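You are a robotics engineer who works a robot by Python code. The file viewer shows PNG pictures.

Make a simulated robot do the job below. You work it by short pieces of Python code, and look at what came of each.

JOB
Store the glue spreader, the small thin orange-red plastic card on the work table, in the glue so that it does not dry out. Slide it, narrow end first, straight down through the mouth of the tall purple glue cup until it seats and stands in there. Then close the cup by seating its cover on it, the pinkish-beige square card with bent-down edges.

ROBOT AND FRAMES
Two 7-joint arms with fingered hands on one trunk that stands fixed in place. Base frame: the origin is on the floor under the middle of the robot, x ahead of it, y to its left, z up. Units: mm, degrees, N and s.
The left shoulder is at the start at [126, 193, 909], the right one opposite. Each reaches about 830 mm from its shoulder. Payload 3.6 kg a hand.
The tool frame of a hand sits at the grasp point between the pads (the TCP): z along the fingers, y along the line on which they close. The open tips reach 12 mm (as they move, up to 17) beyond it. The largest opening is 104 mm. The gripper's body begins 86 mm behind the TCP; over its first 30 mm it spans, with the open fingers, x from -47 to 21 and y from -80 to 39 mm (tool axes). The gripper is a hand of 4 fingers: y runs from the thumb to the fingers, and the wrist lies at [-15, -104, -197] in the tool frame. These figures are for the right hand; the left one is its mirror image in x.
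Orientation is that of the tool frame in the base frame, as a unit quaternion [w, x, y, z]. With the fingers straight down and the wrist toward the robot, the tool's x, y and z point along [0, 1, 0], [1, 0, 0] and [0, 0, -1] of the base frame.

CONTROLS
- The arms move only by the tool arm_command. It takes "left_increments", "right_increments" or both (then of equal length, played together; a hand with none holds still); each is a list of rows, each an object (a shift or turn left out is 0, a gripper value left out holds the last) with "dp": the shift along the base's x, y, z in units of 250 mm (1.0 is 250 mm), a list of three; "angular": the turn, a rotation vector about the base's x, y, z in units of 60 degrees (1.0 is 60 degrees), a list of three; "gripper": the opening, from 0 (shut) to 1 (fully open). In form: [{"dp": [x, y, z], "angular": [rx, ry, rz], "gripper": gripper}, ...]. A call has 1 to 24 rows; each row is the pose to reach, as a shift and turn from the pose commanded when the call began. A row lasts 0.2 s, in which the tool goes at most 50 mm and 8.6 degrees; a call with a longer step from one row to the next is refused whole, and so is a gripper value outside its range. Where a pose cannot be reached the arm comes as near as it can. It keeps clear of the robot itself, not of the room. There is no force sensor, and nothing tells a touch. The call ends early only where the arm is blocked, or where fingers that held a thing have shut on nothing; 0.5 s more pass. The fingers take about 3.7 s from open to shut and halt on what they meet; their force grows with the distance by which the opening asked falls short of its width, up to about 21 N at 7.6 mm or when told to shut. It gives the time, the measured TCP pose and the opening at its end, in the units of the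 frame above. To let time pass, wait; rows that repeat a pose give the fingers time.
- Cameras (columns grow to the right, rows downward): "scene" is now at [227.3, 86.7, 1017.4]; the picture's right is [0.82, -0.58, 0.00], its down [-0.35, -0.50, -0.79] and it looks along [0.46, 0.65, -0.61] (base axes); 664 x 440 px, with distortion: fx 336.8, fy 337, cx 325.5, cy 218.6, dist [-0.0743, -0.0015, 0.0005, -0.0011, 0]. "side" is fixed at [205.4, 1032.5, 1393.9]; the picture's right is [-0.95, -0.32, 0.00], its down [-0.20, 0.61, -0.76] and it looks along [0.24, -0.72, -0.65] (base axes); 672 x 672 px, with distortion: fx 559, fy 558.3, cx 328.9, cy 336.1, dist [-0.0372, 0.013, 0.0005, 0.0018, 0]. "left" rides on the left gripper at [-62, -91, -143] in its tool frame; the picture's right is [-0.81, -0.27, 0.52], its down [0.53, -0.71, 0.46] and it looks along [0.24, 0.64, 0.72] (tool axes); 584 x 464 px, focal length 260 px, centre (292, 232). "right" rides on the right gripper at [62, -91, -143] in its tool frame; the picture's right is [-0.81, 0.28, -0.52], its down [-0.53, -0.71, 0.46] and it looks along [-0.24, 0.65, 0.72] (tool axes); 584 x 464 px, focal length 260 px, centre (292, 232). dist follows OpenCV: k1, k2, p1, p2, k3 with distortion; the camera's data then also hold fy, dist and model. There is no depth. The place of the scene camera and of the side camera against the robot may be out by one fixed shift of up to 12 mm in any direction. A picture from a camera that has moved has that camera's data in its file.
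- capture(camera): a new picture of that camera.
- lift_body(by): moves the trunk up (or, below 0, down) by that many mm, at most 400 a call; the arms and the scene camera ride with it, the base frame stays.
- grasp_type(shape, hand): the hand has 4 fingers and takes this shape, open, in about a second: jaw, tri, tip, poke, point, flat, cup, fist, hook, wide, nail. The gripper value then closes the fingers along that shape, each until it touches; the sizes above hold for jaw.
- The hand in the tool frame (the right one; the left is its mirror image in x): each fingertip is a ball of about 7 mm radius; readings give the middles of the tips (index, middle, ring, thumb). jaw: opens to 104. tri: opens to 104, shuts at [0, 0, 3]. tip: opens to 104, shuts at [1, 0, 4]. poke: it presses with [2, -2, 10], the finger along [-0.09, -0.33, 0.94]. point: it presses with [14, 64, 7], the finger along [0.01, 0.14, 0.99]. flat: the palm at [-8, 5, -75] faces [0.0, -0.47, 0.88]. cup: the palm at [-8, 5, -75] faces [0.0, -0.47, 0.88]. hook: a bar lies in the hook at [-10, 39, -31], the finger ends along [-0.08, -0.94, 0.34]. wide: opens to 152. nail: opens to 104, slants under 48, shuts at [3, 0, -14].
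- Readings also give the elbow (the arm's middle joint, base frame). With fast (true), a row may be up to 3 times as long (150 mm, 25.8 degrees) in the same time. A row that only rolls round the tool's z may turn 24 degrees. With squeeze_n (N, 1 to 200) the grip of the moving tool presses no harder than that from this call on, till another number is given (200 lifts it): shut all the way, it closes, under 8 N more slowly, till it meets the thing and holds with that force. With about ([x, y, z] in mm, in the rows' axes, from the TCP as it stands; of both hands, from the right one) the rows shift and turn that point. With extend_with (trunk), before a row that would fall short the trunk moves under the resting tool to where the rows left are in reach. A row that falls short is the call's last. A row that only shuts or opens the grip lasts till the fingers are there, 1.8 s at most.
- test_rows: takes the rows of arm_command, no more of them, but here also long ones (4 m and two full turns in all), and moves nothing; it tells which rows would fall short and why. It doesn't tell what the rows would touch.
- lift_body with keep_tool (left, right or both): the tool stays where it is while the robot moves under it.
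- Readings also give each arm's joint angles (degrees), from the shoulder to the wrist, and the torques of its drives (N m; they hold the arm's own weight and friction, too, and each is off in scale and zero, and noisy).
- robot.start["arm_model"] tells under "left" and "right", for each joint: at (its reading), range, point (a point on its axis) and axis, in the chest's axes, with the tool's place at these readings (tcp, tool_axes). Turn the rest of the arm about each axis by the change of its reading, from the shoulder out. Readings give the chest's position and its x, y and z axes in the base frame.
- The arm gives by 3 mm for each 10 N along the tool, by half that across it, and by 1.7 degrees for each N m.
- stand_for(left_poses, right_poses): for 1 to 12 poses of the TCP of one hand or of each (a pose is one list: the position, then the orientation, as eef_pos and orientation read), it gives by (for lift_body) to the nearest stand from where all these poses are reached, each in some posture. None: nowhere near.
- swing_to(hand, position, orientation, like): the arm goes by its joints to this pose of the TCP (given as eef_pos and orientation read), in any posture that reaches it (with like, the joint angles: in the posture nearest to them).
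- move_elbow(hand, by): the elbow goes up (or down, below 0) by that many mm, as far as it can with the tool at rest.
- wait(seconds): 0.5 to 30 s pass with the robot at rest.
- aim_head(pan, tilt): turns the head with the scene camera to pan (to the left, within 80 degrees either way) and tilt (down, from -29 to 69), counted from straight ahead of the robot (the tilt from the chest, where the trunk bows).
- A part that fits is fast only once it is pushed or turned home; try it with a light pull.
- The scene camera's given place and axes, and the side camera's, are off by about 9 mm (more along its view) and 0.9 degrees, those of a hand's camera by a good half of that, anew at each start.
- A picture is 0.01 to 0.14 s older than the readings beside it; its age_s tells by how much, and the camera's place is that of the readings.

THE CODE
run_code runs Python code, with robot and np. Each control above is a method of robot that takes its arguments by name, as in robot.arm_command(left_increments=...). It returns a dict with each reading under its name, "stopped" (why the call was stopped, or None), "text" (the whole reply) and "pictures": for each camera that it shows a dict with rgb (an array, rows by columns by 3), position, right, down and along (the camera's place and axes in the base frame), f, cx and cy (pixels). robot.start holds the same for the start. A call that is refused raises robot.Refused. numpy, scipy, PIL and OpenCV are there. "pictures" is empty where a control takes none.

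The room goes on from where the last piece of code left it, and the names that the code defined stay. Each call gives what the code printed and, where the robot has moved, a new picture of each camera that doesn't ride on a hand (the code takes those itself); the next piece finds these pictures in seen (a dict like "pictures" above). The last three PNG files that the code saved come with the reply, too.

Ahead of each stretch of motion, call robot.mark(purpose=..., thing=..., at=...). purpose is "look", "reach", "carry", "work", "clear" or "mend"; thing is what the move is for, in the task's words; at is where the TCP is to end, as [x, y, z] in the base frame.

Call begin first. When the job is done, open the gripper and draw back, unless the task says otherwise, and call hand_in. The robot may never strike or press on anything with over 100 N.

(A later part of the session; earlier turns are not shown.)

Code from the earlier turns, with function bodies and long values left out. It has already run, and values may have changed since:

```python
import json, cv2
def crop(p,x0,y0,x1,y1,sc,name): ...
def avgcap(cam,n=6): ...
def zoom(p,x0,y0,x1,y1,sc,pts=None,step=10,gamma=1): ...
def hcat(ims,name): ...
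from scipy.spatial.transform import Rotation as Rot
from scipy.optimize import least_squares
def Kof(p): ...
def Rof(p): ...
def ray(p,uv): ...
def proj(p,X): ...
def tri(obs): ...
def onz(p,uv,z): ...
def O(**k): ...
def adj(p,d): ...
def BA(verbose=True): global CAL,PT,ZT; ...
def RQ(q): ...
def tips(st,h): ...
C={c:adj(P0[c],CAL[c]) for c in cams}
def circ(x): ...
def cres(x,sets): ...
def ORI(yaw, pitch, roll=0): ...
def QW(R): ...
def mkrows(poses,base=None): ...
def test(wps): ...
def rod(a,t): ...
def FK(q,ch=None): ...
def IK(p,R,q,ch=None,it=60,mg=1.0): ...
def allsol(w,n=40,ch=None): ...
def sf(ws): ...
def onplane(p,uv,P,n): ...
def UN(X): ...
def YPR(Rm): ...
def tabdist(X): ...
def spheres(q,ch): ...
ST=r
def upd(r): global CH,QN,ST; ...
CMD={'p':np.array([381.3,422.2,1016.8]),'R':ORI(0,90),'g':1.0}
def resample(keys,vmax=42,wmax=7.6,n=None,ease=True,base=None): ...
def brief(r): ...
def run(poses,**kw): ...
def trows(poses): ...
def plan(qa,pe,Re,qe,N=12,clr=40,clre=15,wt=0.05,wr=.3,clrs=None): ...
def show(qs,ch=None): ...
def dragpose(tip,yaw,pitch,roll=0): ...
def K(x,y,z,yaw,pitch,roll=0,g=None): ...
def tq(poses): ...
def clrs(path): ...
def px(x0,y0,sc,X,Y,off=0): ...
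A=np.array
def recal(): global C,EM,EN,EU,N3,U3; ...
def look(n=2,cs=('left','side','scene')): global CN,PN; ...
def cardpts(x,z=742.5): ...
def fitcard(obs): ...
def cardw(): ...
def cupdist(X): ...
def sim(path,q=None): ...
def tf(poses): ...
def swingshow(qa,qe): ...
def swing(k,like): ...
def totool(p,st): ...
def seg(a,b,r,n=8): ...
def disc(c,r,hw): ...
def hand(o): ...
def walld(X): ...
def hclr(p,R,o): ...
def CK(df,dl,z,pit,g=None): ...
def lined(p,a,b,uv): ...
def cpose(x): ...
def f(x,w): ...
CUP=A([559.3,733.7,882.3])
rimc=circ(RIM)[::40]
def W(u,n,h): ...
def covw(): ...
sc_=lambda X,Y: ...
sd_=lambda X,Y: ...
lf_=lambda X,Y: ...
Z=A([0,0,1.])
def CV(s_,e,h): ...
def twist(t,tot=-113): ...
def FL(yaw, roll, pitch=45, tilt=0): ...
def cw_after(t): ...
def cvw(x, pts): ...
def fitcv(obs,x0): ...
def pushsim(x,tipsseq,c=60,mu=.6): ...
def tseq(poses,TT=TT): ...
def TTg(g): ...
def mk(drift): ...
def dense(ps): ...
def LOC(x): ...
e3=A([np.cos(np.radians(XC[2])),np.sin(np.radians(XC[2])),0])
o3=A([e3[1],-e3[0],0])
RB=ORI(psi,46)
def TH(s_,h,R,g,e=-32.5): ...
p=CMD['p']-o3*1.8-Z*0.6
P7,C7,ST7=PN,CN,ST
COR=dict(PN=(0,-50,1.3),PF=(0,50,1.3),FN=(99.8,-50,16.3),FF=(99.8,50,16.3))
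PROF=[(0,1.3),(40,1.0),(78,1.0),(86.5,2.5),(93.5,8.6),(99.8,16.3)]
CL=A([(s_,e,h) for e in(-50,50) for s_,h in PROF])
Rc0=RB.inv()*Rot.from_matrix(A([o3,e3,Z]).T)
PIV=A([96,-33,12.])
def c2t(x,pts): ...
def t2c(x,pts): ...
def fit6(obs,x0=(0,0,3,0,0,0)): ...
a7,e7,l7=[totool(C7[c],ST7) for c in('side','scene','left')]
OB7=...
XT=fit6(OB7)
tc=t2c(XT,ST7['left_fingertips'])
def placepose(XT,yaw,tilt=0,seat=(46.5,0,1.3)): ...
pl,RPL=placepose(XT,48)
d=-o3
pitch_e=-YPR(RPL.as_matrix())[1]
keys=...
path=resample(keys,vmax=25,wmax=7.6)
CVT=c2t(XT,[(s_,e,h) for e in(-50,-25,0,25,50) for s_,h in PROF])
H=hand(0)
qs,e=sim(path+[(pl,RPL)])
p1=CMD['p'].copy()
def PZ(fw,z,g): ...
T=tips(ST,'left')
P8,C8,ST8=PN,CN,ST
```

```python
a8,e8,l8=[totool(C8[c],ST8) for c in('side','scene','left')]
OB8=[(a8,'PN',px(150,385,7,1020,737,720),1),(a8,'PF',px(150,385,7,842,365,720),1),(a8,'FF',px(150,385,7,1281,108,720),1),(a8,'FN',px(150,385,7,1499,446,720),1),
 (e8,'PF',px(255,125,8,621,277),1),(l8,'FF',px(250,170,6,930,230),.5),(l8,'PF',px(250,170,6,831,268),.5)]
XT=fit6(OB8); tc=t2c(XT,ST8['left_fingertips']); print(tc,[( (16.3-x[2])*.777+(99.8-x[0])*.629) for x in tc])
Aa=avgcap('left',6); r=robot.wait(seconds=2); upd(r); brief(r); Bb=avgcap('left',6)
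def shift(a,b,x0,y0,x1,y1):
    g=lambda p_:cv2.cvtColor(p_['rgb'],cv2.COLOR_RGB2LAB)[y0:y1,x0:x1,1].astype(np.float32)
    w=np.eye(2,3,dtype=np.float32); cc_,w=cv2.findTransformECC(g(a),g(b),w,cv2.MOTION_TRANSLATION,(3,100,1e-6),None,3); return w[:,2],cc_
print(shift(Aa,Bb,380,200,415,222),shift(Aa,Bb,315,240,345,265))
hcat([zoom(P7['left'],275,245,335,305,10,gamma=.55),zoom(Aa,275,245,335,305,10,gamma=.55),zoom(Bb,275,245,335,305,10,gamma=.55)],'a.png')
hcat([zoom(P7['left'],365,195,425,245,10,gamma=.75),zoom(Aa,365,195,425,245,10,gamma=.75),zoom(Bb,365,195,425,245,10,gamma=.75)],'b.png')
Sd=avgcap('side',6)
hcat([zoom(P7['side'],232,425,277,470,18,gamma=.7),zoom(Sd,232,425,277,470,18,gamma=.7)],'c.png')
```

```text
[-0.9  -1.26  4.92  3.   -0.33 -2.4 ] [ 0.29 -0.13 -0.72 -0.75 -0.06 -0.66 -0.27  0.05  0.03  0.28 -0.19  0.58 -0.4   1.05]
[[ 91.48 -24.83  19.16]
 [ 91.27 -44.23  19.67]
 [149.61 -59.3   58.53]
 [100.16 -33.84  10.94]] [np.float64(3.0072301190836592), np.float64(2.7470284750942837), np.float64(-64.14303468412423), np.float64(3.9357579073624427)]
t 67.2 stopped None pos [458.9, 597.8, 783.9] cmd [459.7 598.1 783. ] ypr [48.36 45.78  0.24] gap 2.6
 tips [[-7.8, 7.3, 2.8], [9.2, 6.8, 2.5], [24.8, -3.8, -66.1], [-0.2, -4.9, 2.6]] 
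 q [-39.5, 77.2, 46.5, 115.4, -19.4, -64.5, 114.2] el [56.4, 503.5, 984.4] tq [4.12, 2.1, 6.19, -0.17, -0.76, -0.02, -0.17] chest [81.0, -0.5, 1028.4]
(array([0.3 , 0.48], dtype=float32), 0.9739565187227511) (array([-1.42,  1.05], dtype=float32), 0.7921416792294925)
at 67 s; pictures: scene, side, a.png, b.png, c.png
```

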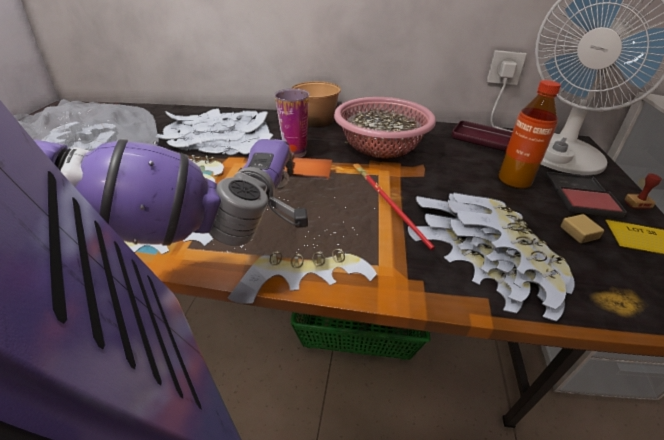

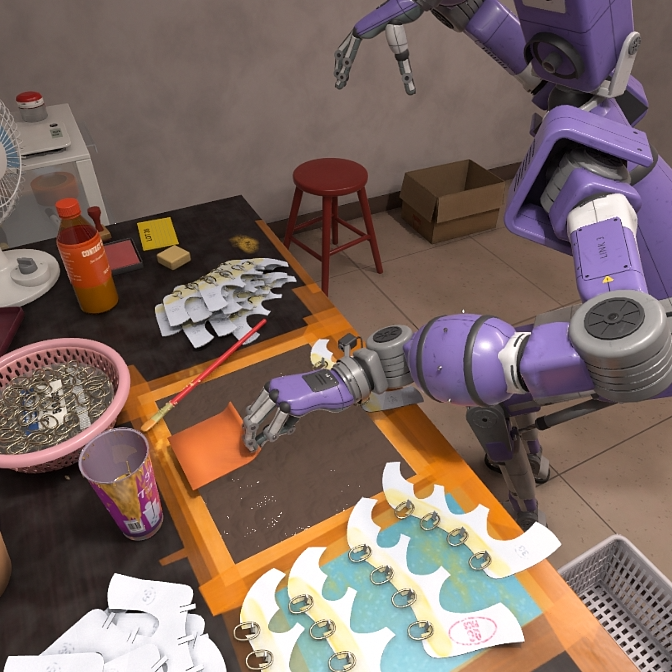

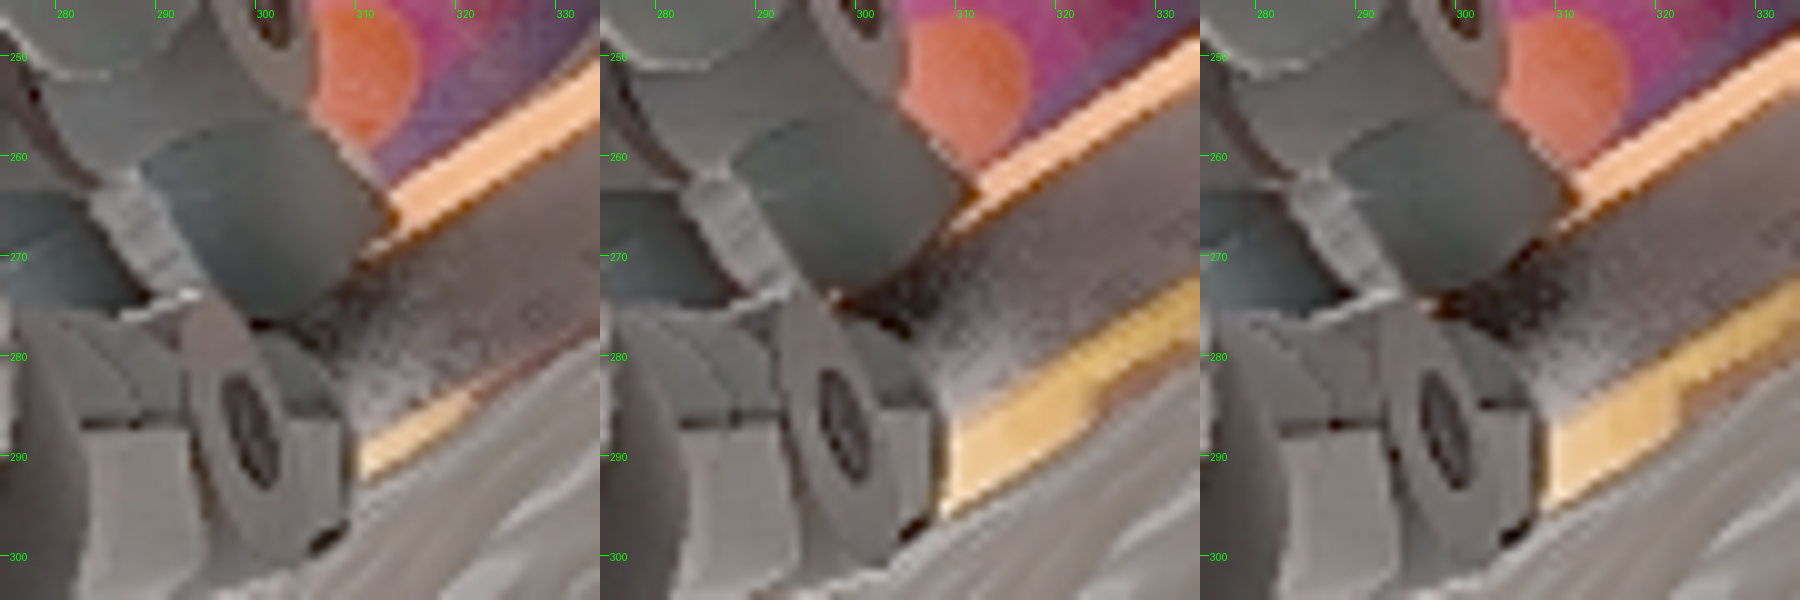

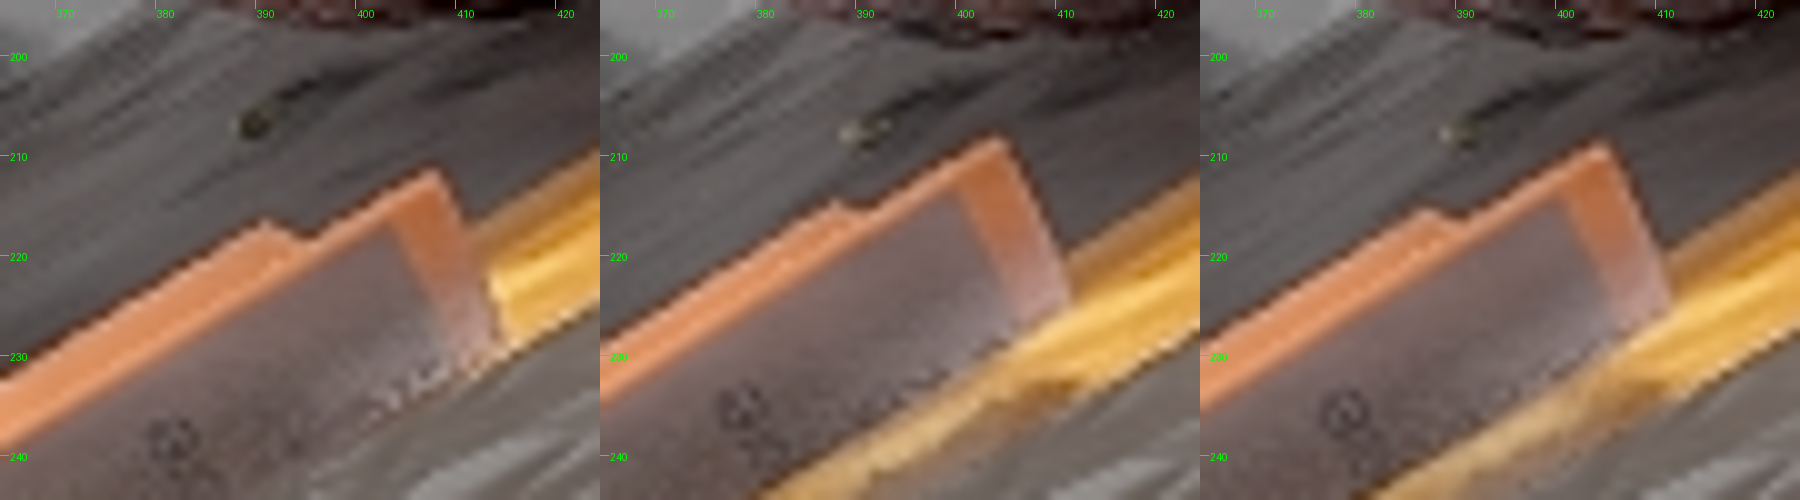

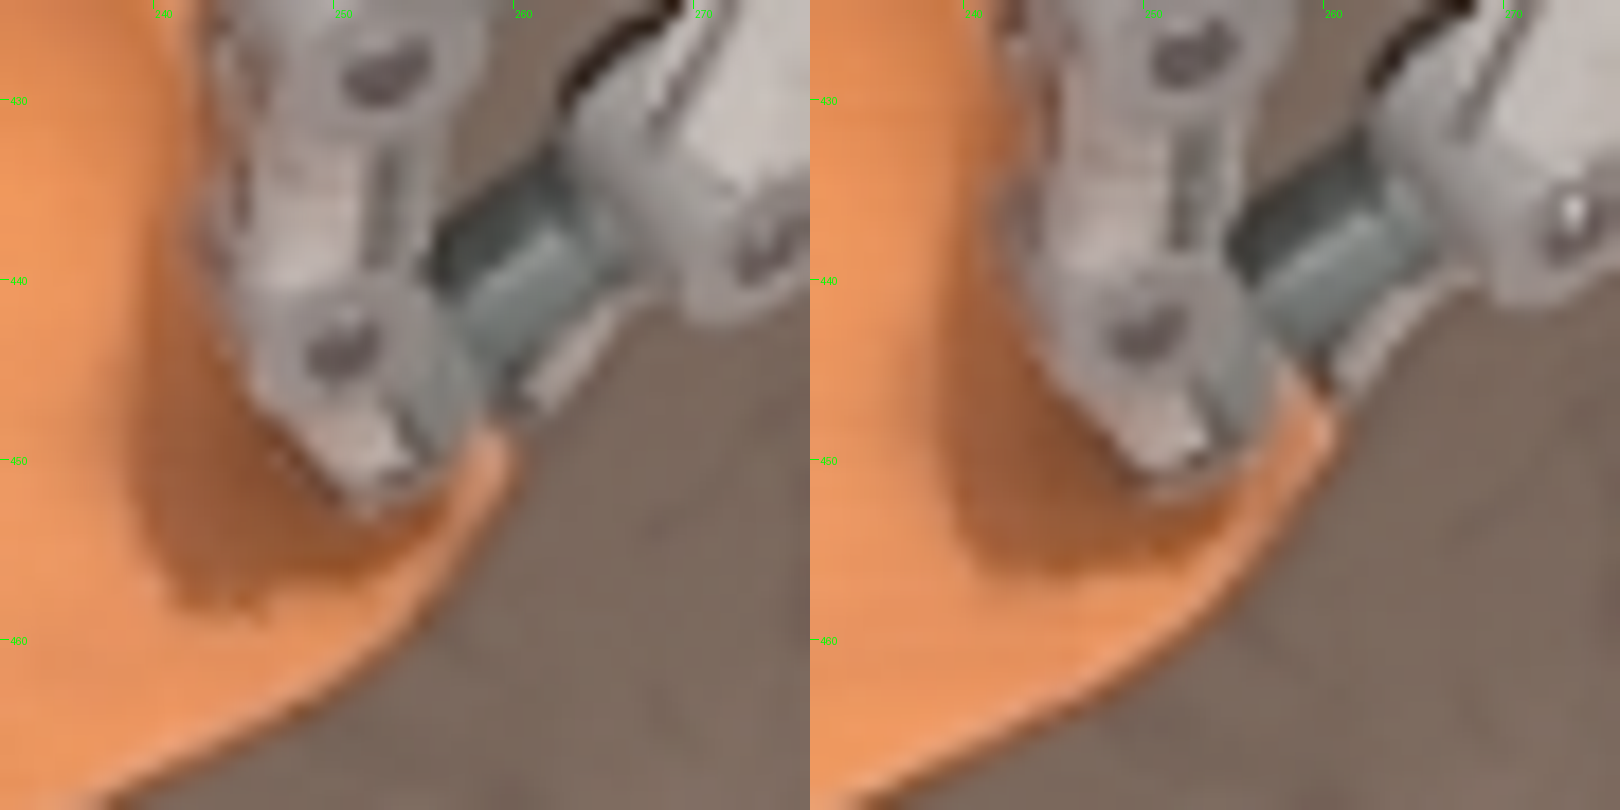

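```python
def cupd2(X):
    X=np.atleast_2d(X); rr=np.hypot(*(X[:,:2]-CUP[:2]).T); dz=X[:,2]-CUP[2]
    return np.minimum(np.where(dz<0,rr-(36.8+.074*dz),np.hypot(np.maximum(rr-36.8,0),dz)),np.hypot(rr-36.7,dz+1.4)-1.6)
for seat in [(46.5,0,1.3),(45.5,1.5,1.3),(44.5,2.5,1.3)]:
    pl,RPL=placepose(XT,48,0,seat); print(seat,pl,YPR(RPL.as_matrix()),[(cupd2(pl+RPL.apply(hand(o)[:,:3]))-H[:,3]).min() for o in(1.5,5)])
SEATC=(45.5,1.5,1.3); pl,RPL=placepose(XT,48,0,SEATC); pitch_e=-YPR(RPL.as_matrix())[1]; pc=CMD['p']
keys=[(pc+Z*38-d*4,FL(48,10,46),None),(pc+Z*82-d*5+e3*5,FL(48,55,45),None),(pc+Z*106+d*0+e3*20,FL(48,110,44),None),(pl-d*80+Z*32-e3*8,FL(48,158,pitch_e),None),(pl-d*45+Z*32,FL(48,177,pitch_e),None),(pl-d*10+Z*20,RPL,None)]
path=resample(keys,vmax=20,wmax=7.6); CVT=c2t(XT,[(s_,e,h) for e in np.linspace(-50,50,9) for s_,h in PROF])
t=tf(path+[(pl,RPL)]); print(len(path),t,clrs(path)); print([round(cupd2(a[0]+a[1].apply(CVT)).min()) for a in path]); print([round((a[0]+a[1].apply(CVT))[:,2].min()-ZT) for a in path])
qs,e=sim(path+[(pl,RPL)]); show(qs[::3]+qs[-1:])
BK=[px(0,0,1,*x) for x in [(130,385),(100,342),(50,339),(110,425),(60,458),(10,470)]]; BKs=[(323,68),(434,72),(378,54)]
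so=least_squares(lambda x:cres(x,[(C['side'],BK),(C['scene'],BKs)]),[720,650,815,100],diff_step=1e-4); BAS=so.x; print(BAS)
print([round((np.hypot(*((a[0]+a[1].apply(CVT))[:,:2]-BAS[:2]).T)-BAS[3]).min()) for a in path])
```

```text
(46.5, 0, 1.3) [549.49 672.26 867.3 ] [  47.64  -42.99 -177.34] [np.float64(4.065941119909503), np.float64(2.3445710369163137)]
(45.5, 1.5, 1.3) [549.94 670.51 867.3 ] [  47.64  -42.99 -177.34] [np.float64(5.617767567222309), np.float64(3.9148597198346735)]
(44.5, 2.5, 1.3) [550.01 669.1  867.3 ] [  47.64  -42.99 -177.34] [np.float64(6.960403247625798), np.float64(5.266332742845101)]
27 every row is in reach [53, 73, 85, 86, 83, 79, 75, 71, 68, 65, 62, 58, 56, 54, 53, 54, 56, 59, 63, 68, 65, 61, 57, 53, 50, 43, 38]
[43, 43, 43, 42, 42, 41, 40, 39, 37, 36, 36, 36, 36, 34, 34, 31, 28, 23, 17, 12, 9, 10, 15, 21, 27, 24, 20]
[34, 47, 51, 52, 51, 50, 49, 48, 48, 49, 51, 53, 57, 61, 65, 70, 77, 84, 93, 103, 113, 123, 134, 146, 153, 151, 147]
[-40.  76.  49. 117. -17. -65. 109.] [459. 597. 796.] [51. 46.  4.] el [ 50. 500. 986.] wr [308. 447. 866.] clr 53.0 90.0
[-41.  77.  58. 121. -10. -71.  83.] [457. 594. 837.] [68. 42. 29.] el [ 55. 502. 992.] wr [322. 429. 907.] clr 86.0 122.0
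[-43.  82.  61. 122.  -9. -78.  60.] [459. 592. 858.] [83. 30. 54.] el [ 81. 505. 999.] wr [341. 410. 915.] clr 75.0 130.0
[-45.  87.  62. 121.  -9. -85.  40.] [462. 590. 872.] [91. 17. 73.] el [ 110.  505. 1004.] wr [362. 394. 913.] clr 65.0 130.0
[-47.  92.  60. 118. -11. -89.  21.] [468. 586. 882.] [93.  0. 90.] el [ 135.  503. 1006.] wr [376. 383. 899.] clr 56.0 120.0
[-48.  94.  58. 116. -16. -89.   3.] [475. 585. 890.] [ 90. -15. 106.] el [ 145.  502. 1005.] wr [378. 384. 880.] clr 54.0 106.0
[-48.  94.  56. 113. -20. -85. -16.] [481. 596. 896.] [ 82. -29. 125.] el [ 142.  502. 1003.] wr [376. 401. 865.] clr 63.0 94.0
[-49.  93.  54. 108. -24. -79. -34.] [490. 615. 899.] [ 68. -39. 150.] el [ 136.  503. 1002.] wr [373. 431. 852.] clr 61.0 84.0
[-49.  96.  52.  97. -25. -71. -50.] [524. 641. 899.] [ 50. -43. 178.] el [ 154.  500. 1002.] wr [393. 469. 841.] clr 50.0 76.0
[-54. 105.  50.  82. -23. -68. -43.] [550. 671. 867.] [  48.  -43. -177.] el [198. 488. 995.] wr [420. 498. 809.] clr 18.0 50.0
[-54. 105.  50.  82. -23. -68. -43.] [550. 671. 867.] [  48.  -43. -177.] el [198. 488. 995.] wr [420. 498. 809.] clr 18.0 50.0
[760.05 645.58 817.87 122.85]
[54, 57, 59, 62, 66, 71, 76, 82, 89, 96, 103, 109, 116, 115, 109, 104, 99, 95, 91, 87, 82, 77, 68, 54, 45, 39, 37]
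at 67 s; pictures: scene, side
```

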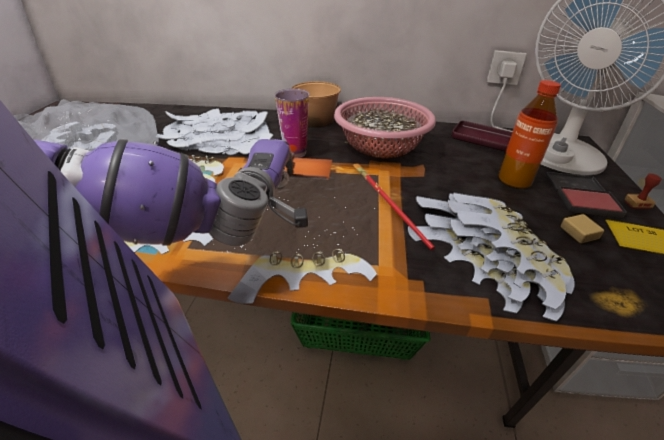

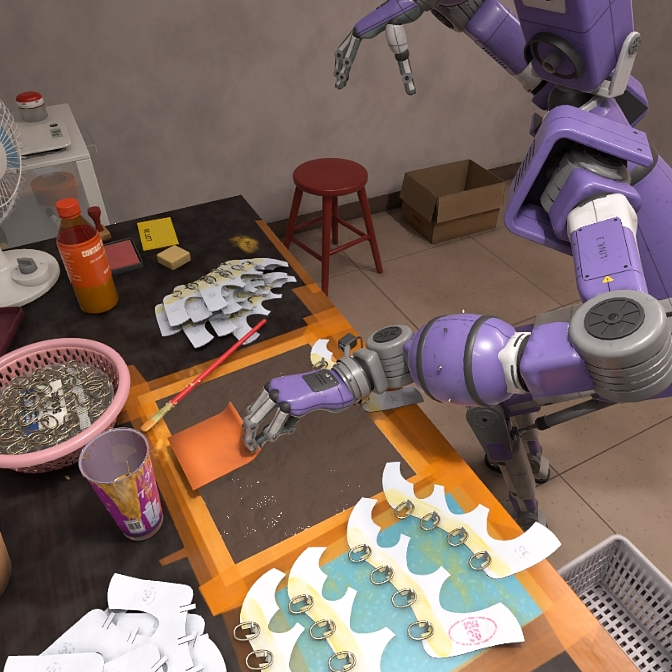

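```python
keys=[(pc+Z*30-d*4,FL(48,12,46),None),(pc+Z*80-d*7+e3*5,FL(48,55,45),None),(pc+Z*106-d*5+e3*20,FL(48,110,44),None),(pl-d*104+Z*32-e3*6,FL(48,150,pitch_e),None),(pl-d*88+Z*32,FL(48,176,pitch_e),None)]
path=resample(keys,vmax=20,wmax=7.8); t=tf(path); print(len(path),t,min(clrs(path)),[round(cupd2(a[0]+a[1].apply(CVT)).min()) for a in path],min(round((a[0]+a[1].apply(CVT))[:,2].min()-ZT) for a in path))
CLT=c2t(XT,CL)
def covw(): return A(ST['left_eef_pos'])+RQ(ST['left_orientation']).apply(CLT)
if t.startswith('every') and len(path)<=24:
    robot.mark(purpose='carry',thing='cover',at=list(map(float,pl.round())))
    r=run(path); look(3); T=tips(ST,'left'); P9,C9,ST9=PN,CN,ST
    zoom(CN['left'],250,170,450,340,6,step=20,pts=proj(CN['left'],np.r_[T,covw()]),gamma=.75).save('a.png')
    hcat([zoom(CN['scene'],245,65,345,165,8,pts=proj(CN['scene'],np.r_[T,covw()])),zoom(CN['side'],75,345,235,495,6,pts=proj(CN['side'],np.r_[T,covw(),rimc]),gamma=.85)],'b.png')
```

```text
23 every row is in reach 52 [43, 44, 43, 43, 42, 42, 41, 40, 39, 39, 39, 39, 38, 37, 35, 32, 28, 25, 23, 22, 22, 25, 28] 31
t 72.2 stopped None pos [489.8, 604.7, 899.3] cmd [491.2 605.  899.3] ypr [ 51.45 -42.87 174.88] gap 2.7
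 tips [[-8.1, 6.3, 2.2], [9.2, 6.3, 3.2], [24.8, -3.8, -66.1], [1.3, -6.2, 2.1]] 
 q [-43.3, 91.5, 46.0, 109.1, -27.1, -78.5, -51.4] el [128.4, 503.3, 1002.0] tq [8.3, 0.77, 6.48, -1.09, -0.71, -0.16, -0.31] chest [80.9, -0.5, 1028.5]
at 72 s; pictures: scene, side, a.png, b.png
```

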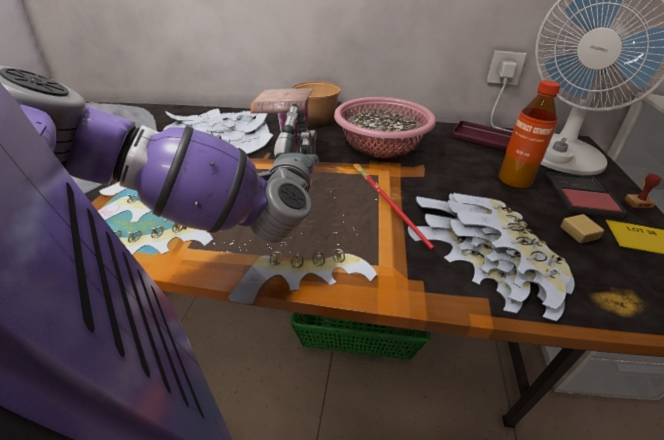

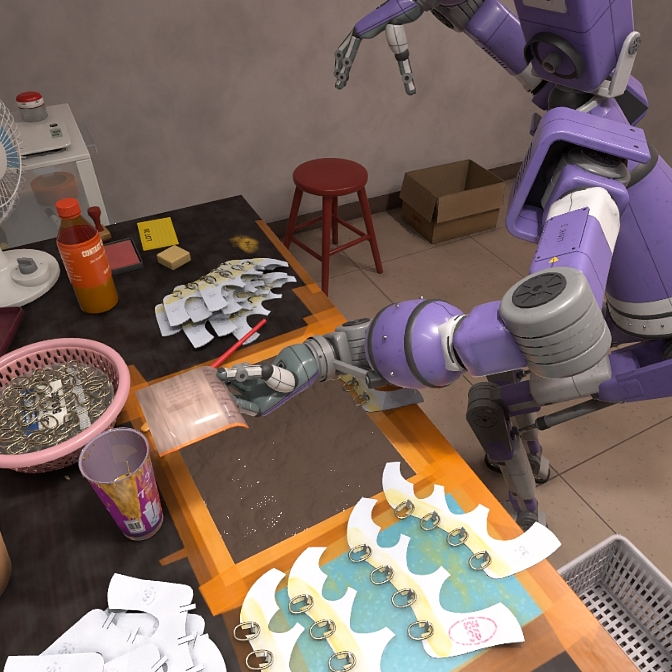

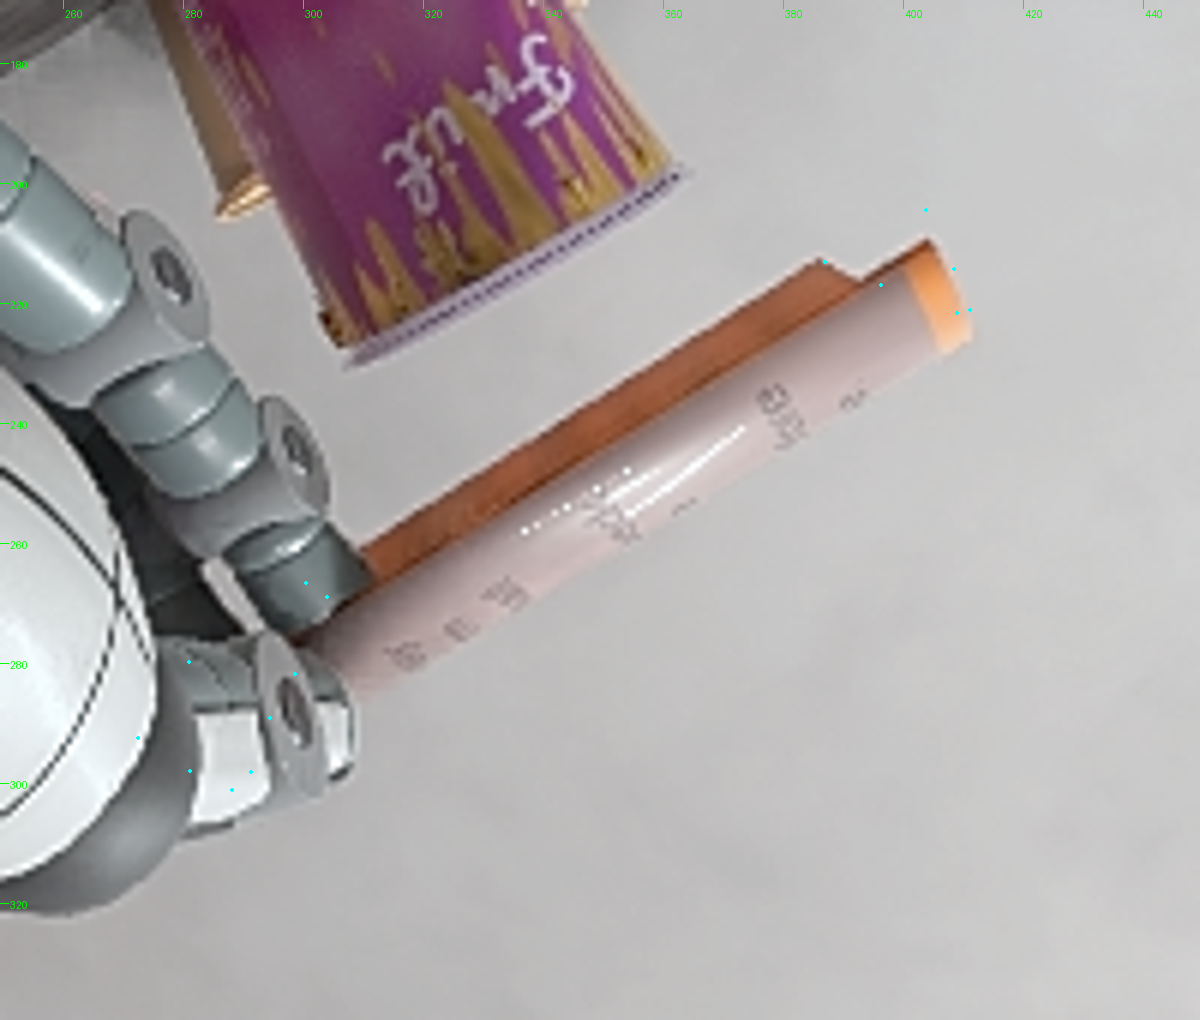

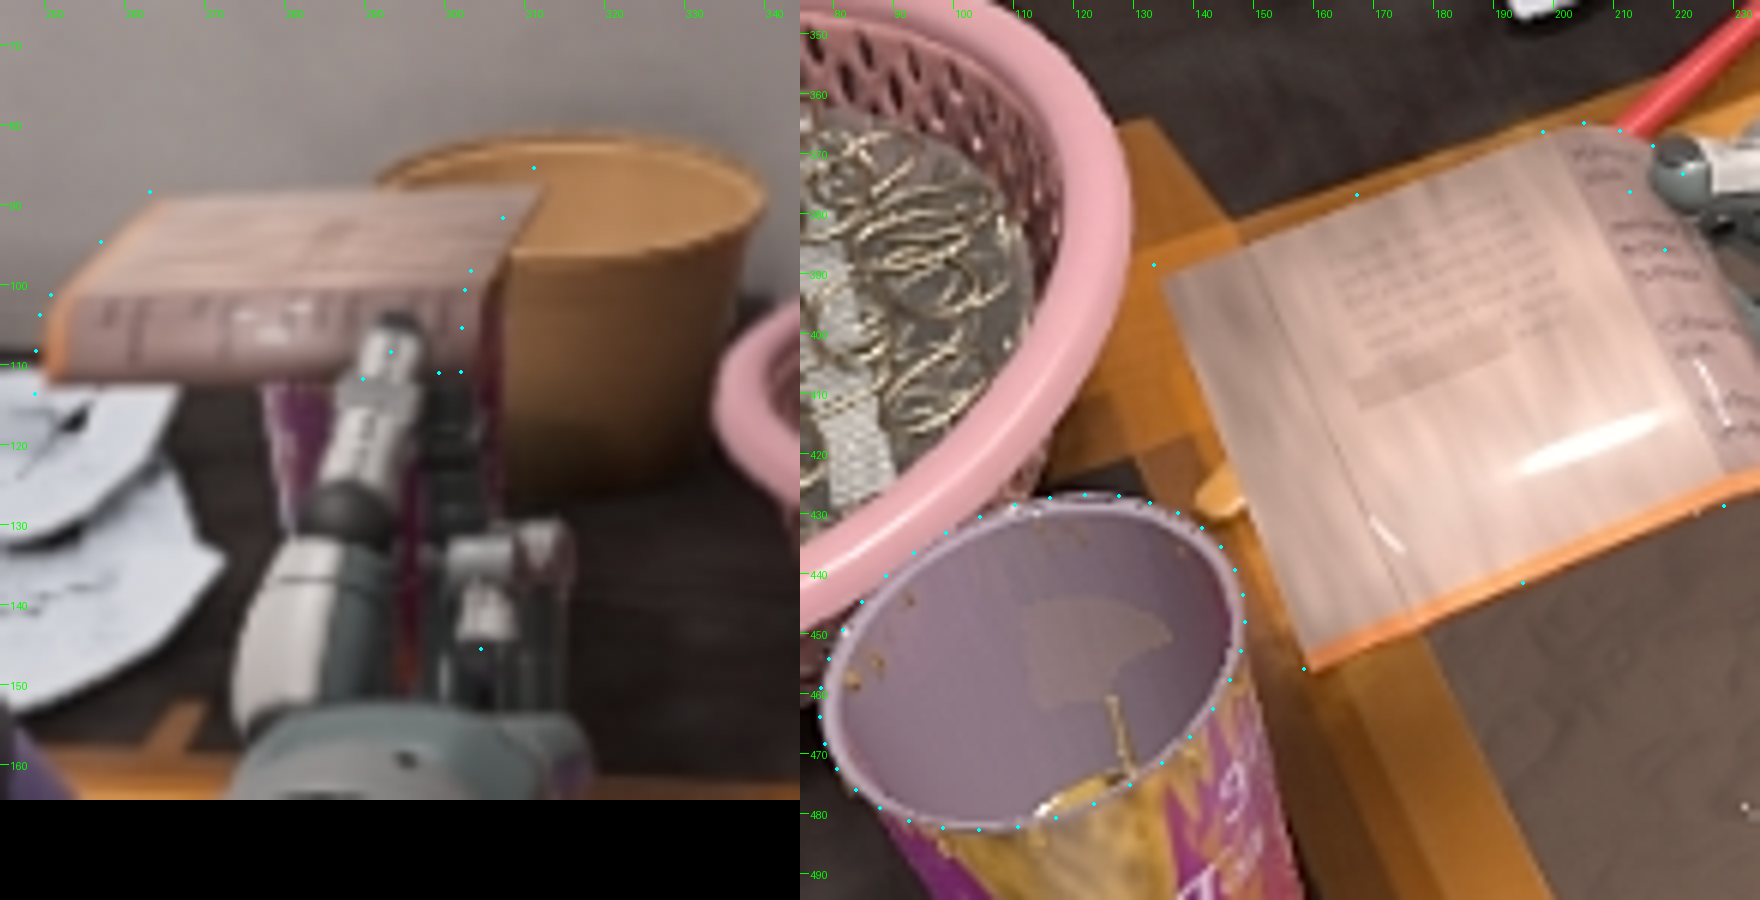

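```python
a9,e9,l9=[totool(C9[c],ST9) for c in('side','scene','left')]
OB9=[(a9,'PN',px(75,345,6,1160,281,800),1),(a9,'PF',px(75,345,6,1313,675,800),1),(e9,'PN',px(245,65,8,549,182),1),(e9,'PF',px(245,65,8,157,200),1),(e9,'FF',px(245,65,8,43,389),1),
     (l9,'FF',px(250,170,6,929,236),.5),(l9,'PF',px(250,170,6,822,256),.5)]
XT=fit6(OB9); CLT=c2t(XT,CL); CVT=c2t(XT,[(s_,e,h) for e in np.linspace(-50,50,9) for s_,h in PROF]); tc=t2c(XT,ST9['left_fingertips']); print(tc)
CUP=A([559.0,733.6,882.3]); RIM=np.r_[CUP,38.1]; rimc=circ(RIM)[::40]
pl,RPL=placepose(XT,48,0,SEATC); print(pl,YPR(RPL.as_matrix()),[(cupd2(pl+RPL.apply(hand(o)[:,:3]))-H[:,3]).min() for o in(1.5,5)])
keys=[(pl-d*45+Z*27,RPL,None),(pl-d*12+Z*17,RPL,None),(pl-d*3+Z*9,RPL,None)]
path=resample(keys,vmax=15); t=tf(path+[(pl,RPL)]); print(t,[round(cupd2(a[0]+a[1].apply(CVT)).min()) for a in path])
def views():
    T=tips(ST,'left')
    zoom(CN['left'],260,180,440,320,7,step=20,pts=proj(CN['left'],np.r_[covw(),rimc]),gamma=.75).save('a.png')
    hcat([zoom(CN['scene'],250,65,340,165,8,pts=proj(CN['scene'],np.r_[covw(),rimc])),zoom(CN['side'],40,385,200,550,6,pts=proj(CN['side'],np.r_[covw(),rimc]),gamma=.85)],'b.png')
if t.startswith('every'):
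    r=run(path); look(3); views()
```

```text
[ 0.85 -1.3   4.41  0.61  0.11 -0.83] [-0.45 -0.31 -0.27 -0.62 -1.29  0.6  -0.59  0.32 -0.65 -0.05 -0.29  0.05 -0.61 -0.23]
[[ 92.25 -23.94  18.83]
 [ 91.34 -41.24  18.27]
 [147.02 -57.13  60.65]
 [101.11 -33.52  10.21]]
[548.74 671.94 867.56] [  48.17  -45.39 -179.29] [np.float64(3.809829864161749), np.float64(2.0523180428721233)]
every row is in reach [25, 27, 28, 25, 21, 15, 9]
t 74.0 stopped None pos [546.2, 669.1, 877.6] cmd [546.7 669.7 876.6] ypr [  48.3   -45.53 -179.56] gap 2.7
 tips [[-8.1, 6.3, 2.2], [9.2, 6.3, 3.2], [24.8, -3.8, -66.1], [1.3, -6.2, 2.1]] 
 q [-49.0, 105.2, 43.1, 82.9, -24.9, -70.2, -39.0] el [200.7, 490.0, 1000.1] tq [11.51, -0.58, 5.27, -2.6, -0.45, -0.29, -0.35] chest [81.0, -0.5, 1028.0]
at 74 s; pictures: scene, side, a.png, b.png
```

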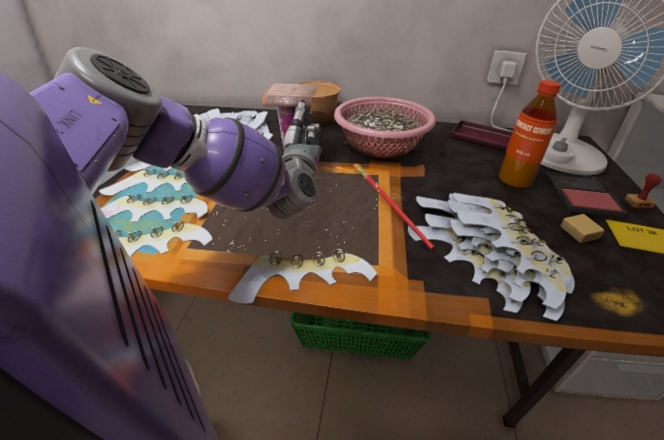

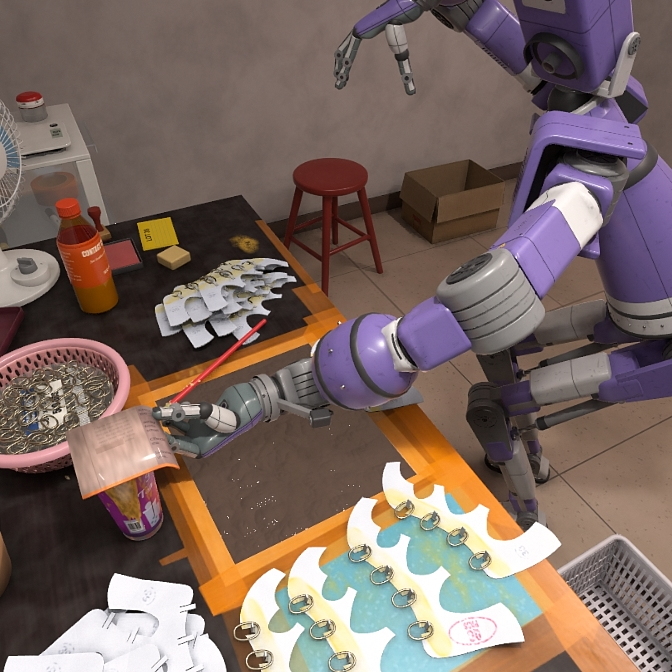

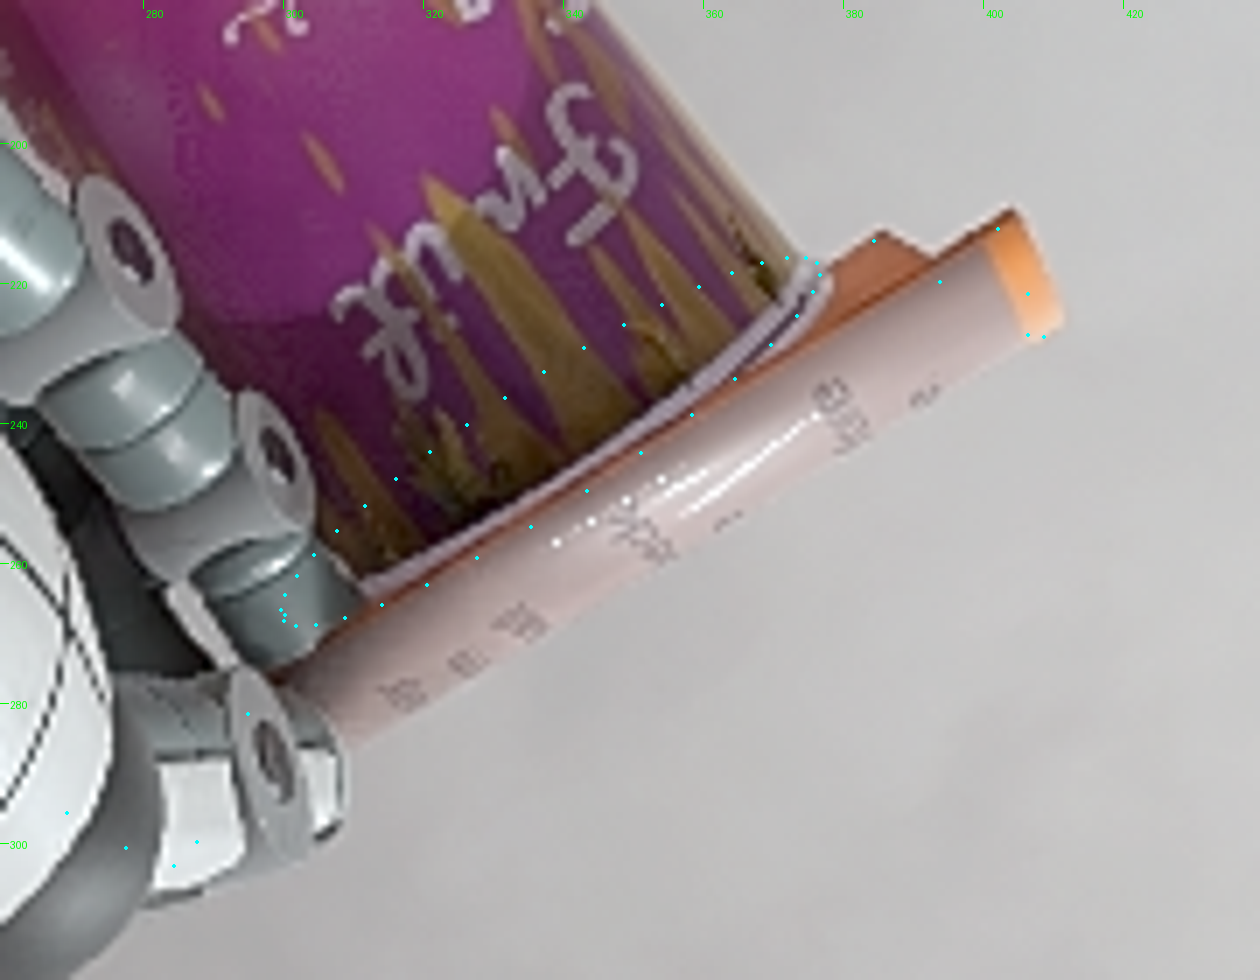

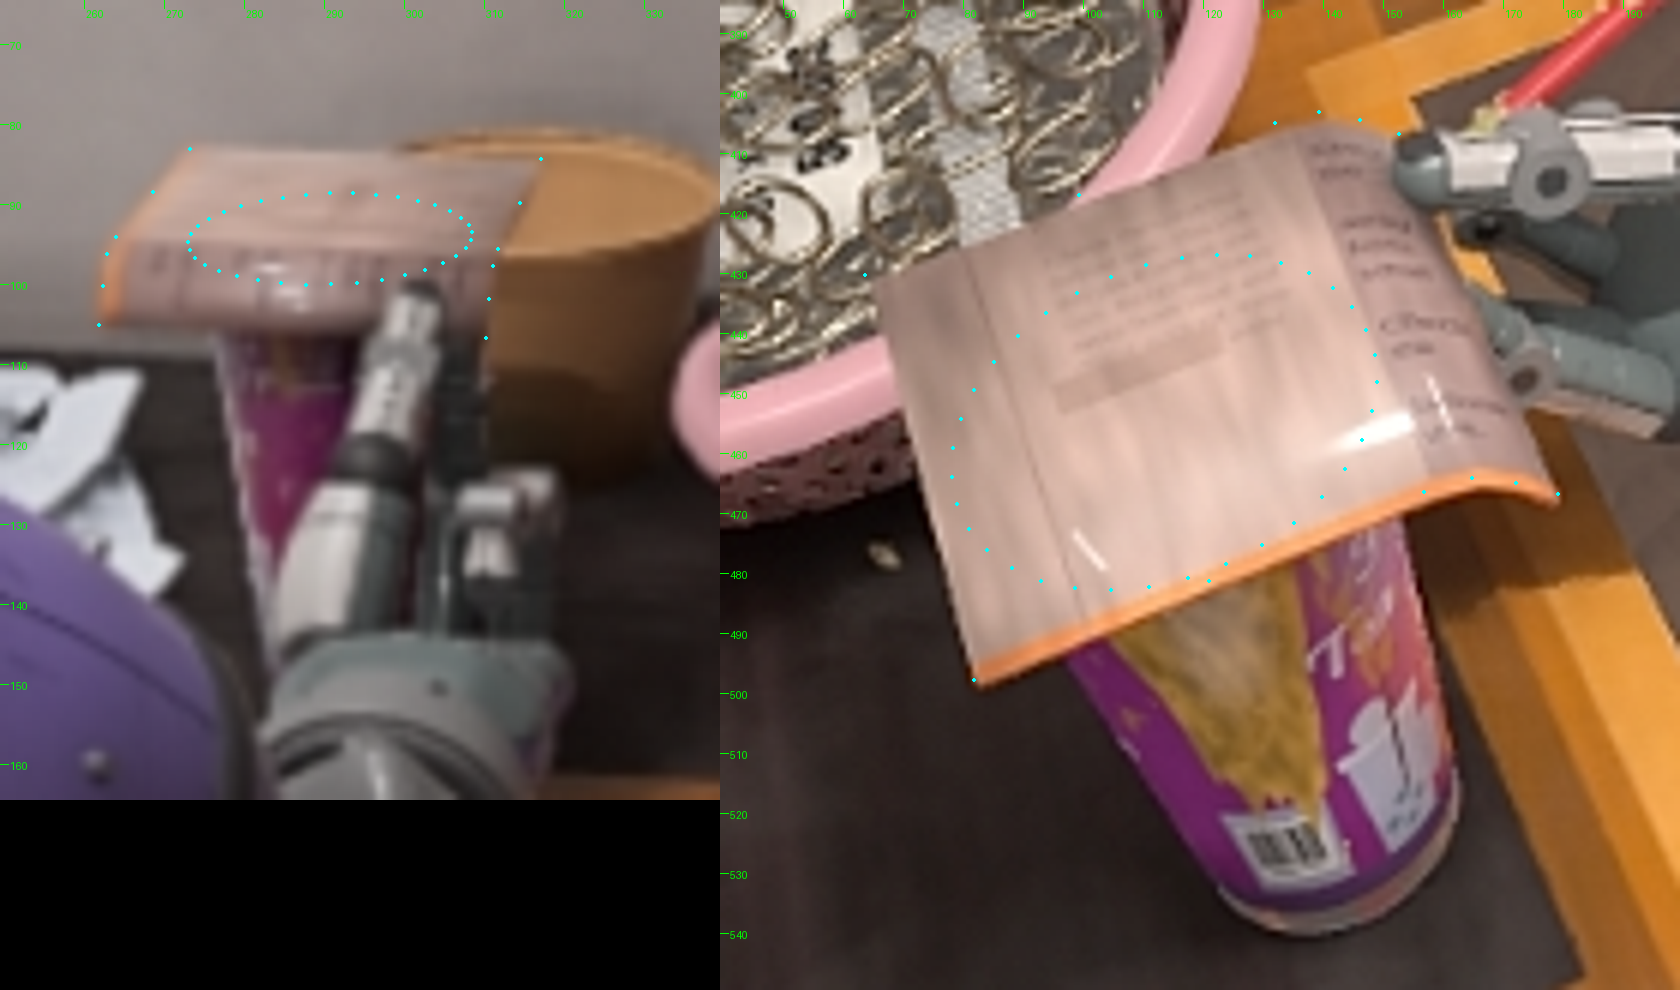

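```python
PB=PN
pl2=pl+d*0.7
r=run([(pl2-d*1.5+Z*5.5,RPL,None),(pl2-d*.3+Z*2.5,RPL,None),(pl2+Z*.5,RPL,None),(pl2-Z*.8,RPL,None)]); look(3); views()
print(shift(PB['side'],PN['side'],115,510,168,545),shift(PB['left'],PN['left'],395,200,420,232))
```

```text
t 75.3 stopped None pos [549.7, 673.0, 866.9] cmd [549.2 672.5 866.8] ypr [  48.38  -45.55 -179.48] gap 2.6
 tips [[-8.1, 6.3, 2.2], [9.2, 6.3, 3.2], [24.8, -3.8, -66.1], [1.3, -6.2, 2.1]] 
 q [-51.0, 107.0, 42.6, 80.2, -24.4, -70.2, -36.5] el [209.0, 482.8, 998.6] tq [10.81, -0.32, 4.84, -2.73, -0.44, -0.35, -0.21] chest [81.0, -0.6, 1028.0]
(array([ 0.01, -0.02], dtype=float32), 0.9993685478037332) (array([3.99, 6.88], dtype=float32), 0.9965963834005711)
at 75 s; pictures: scene, side, a.png, b.png
```

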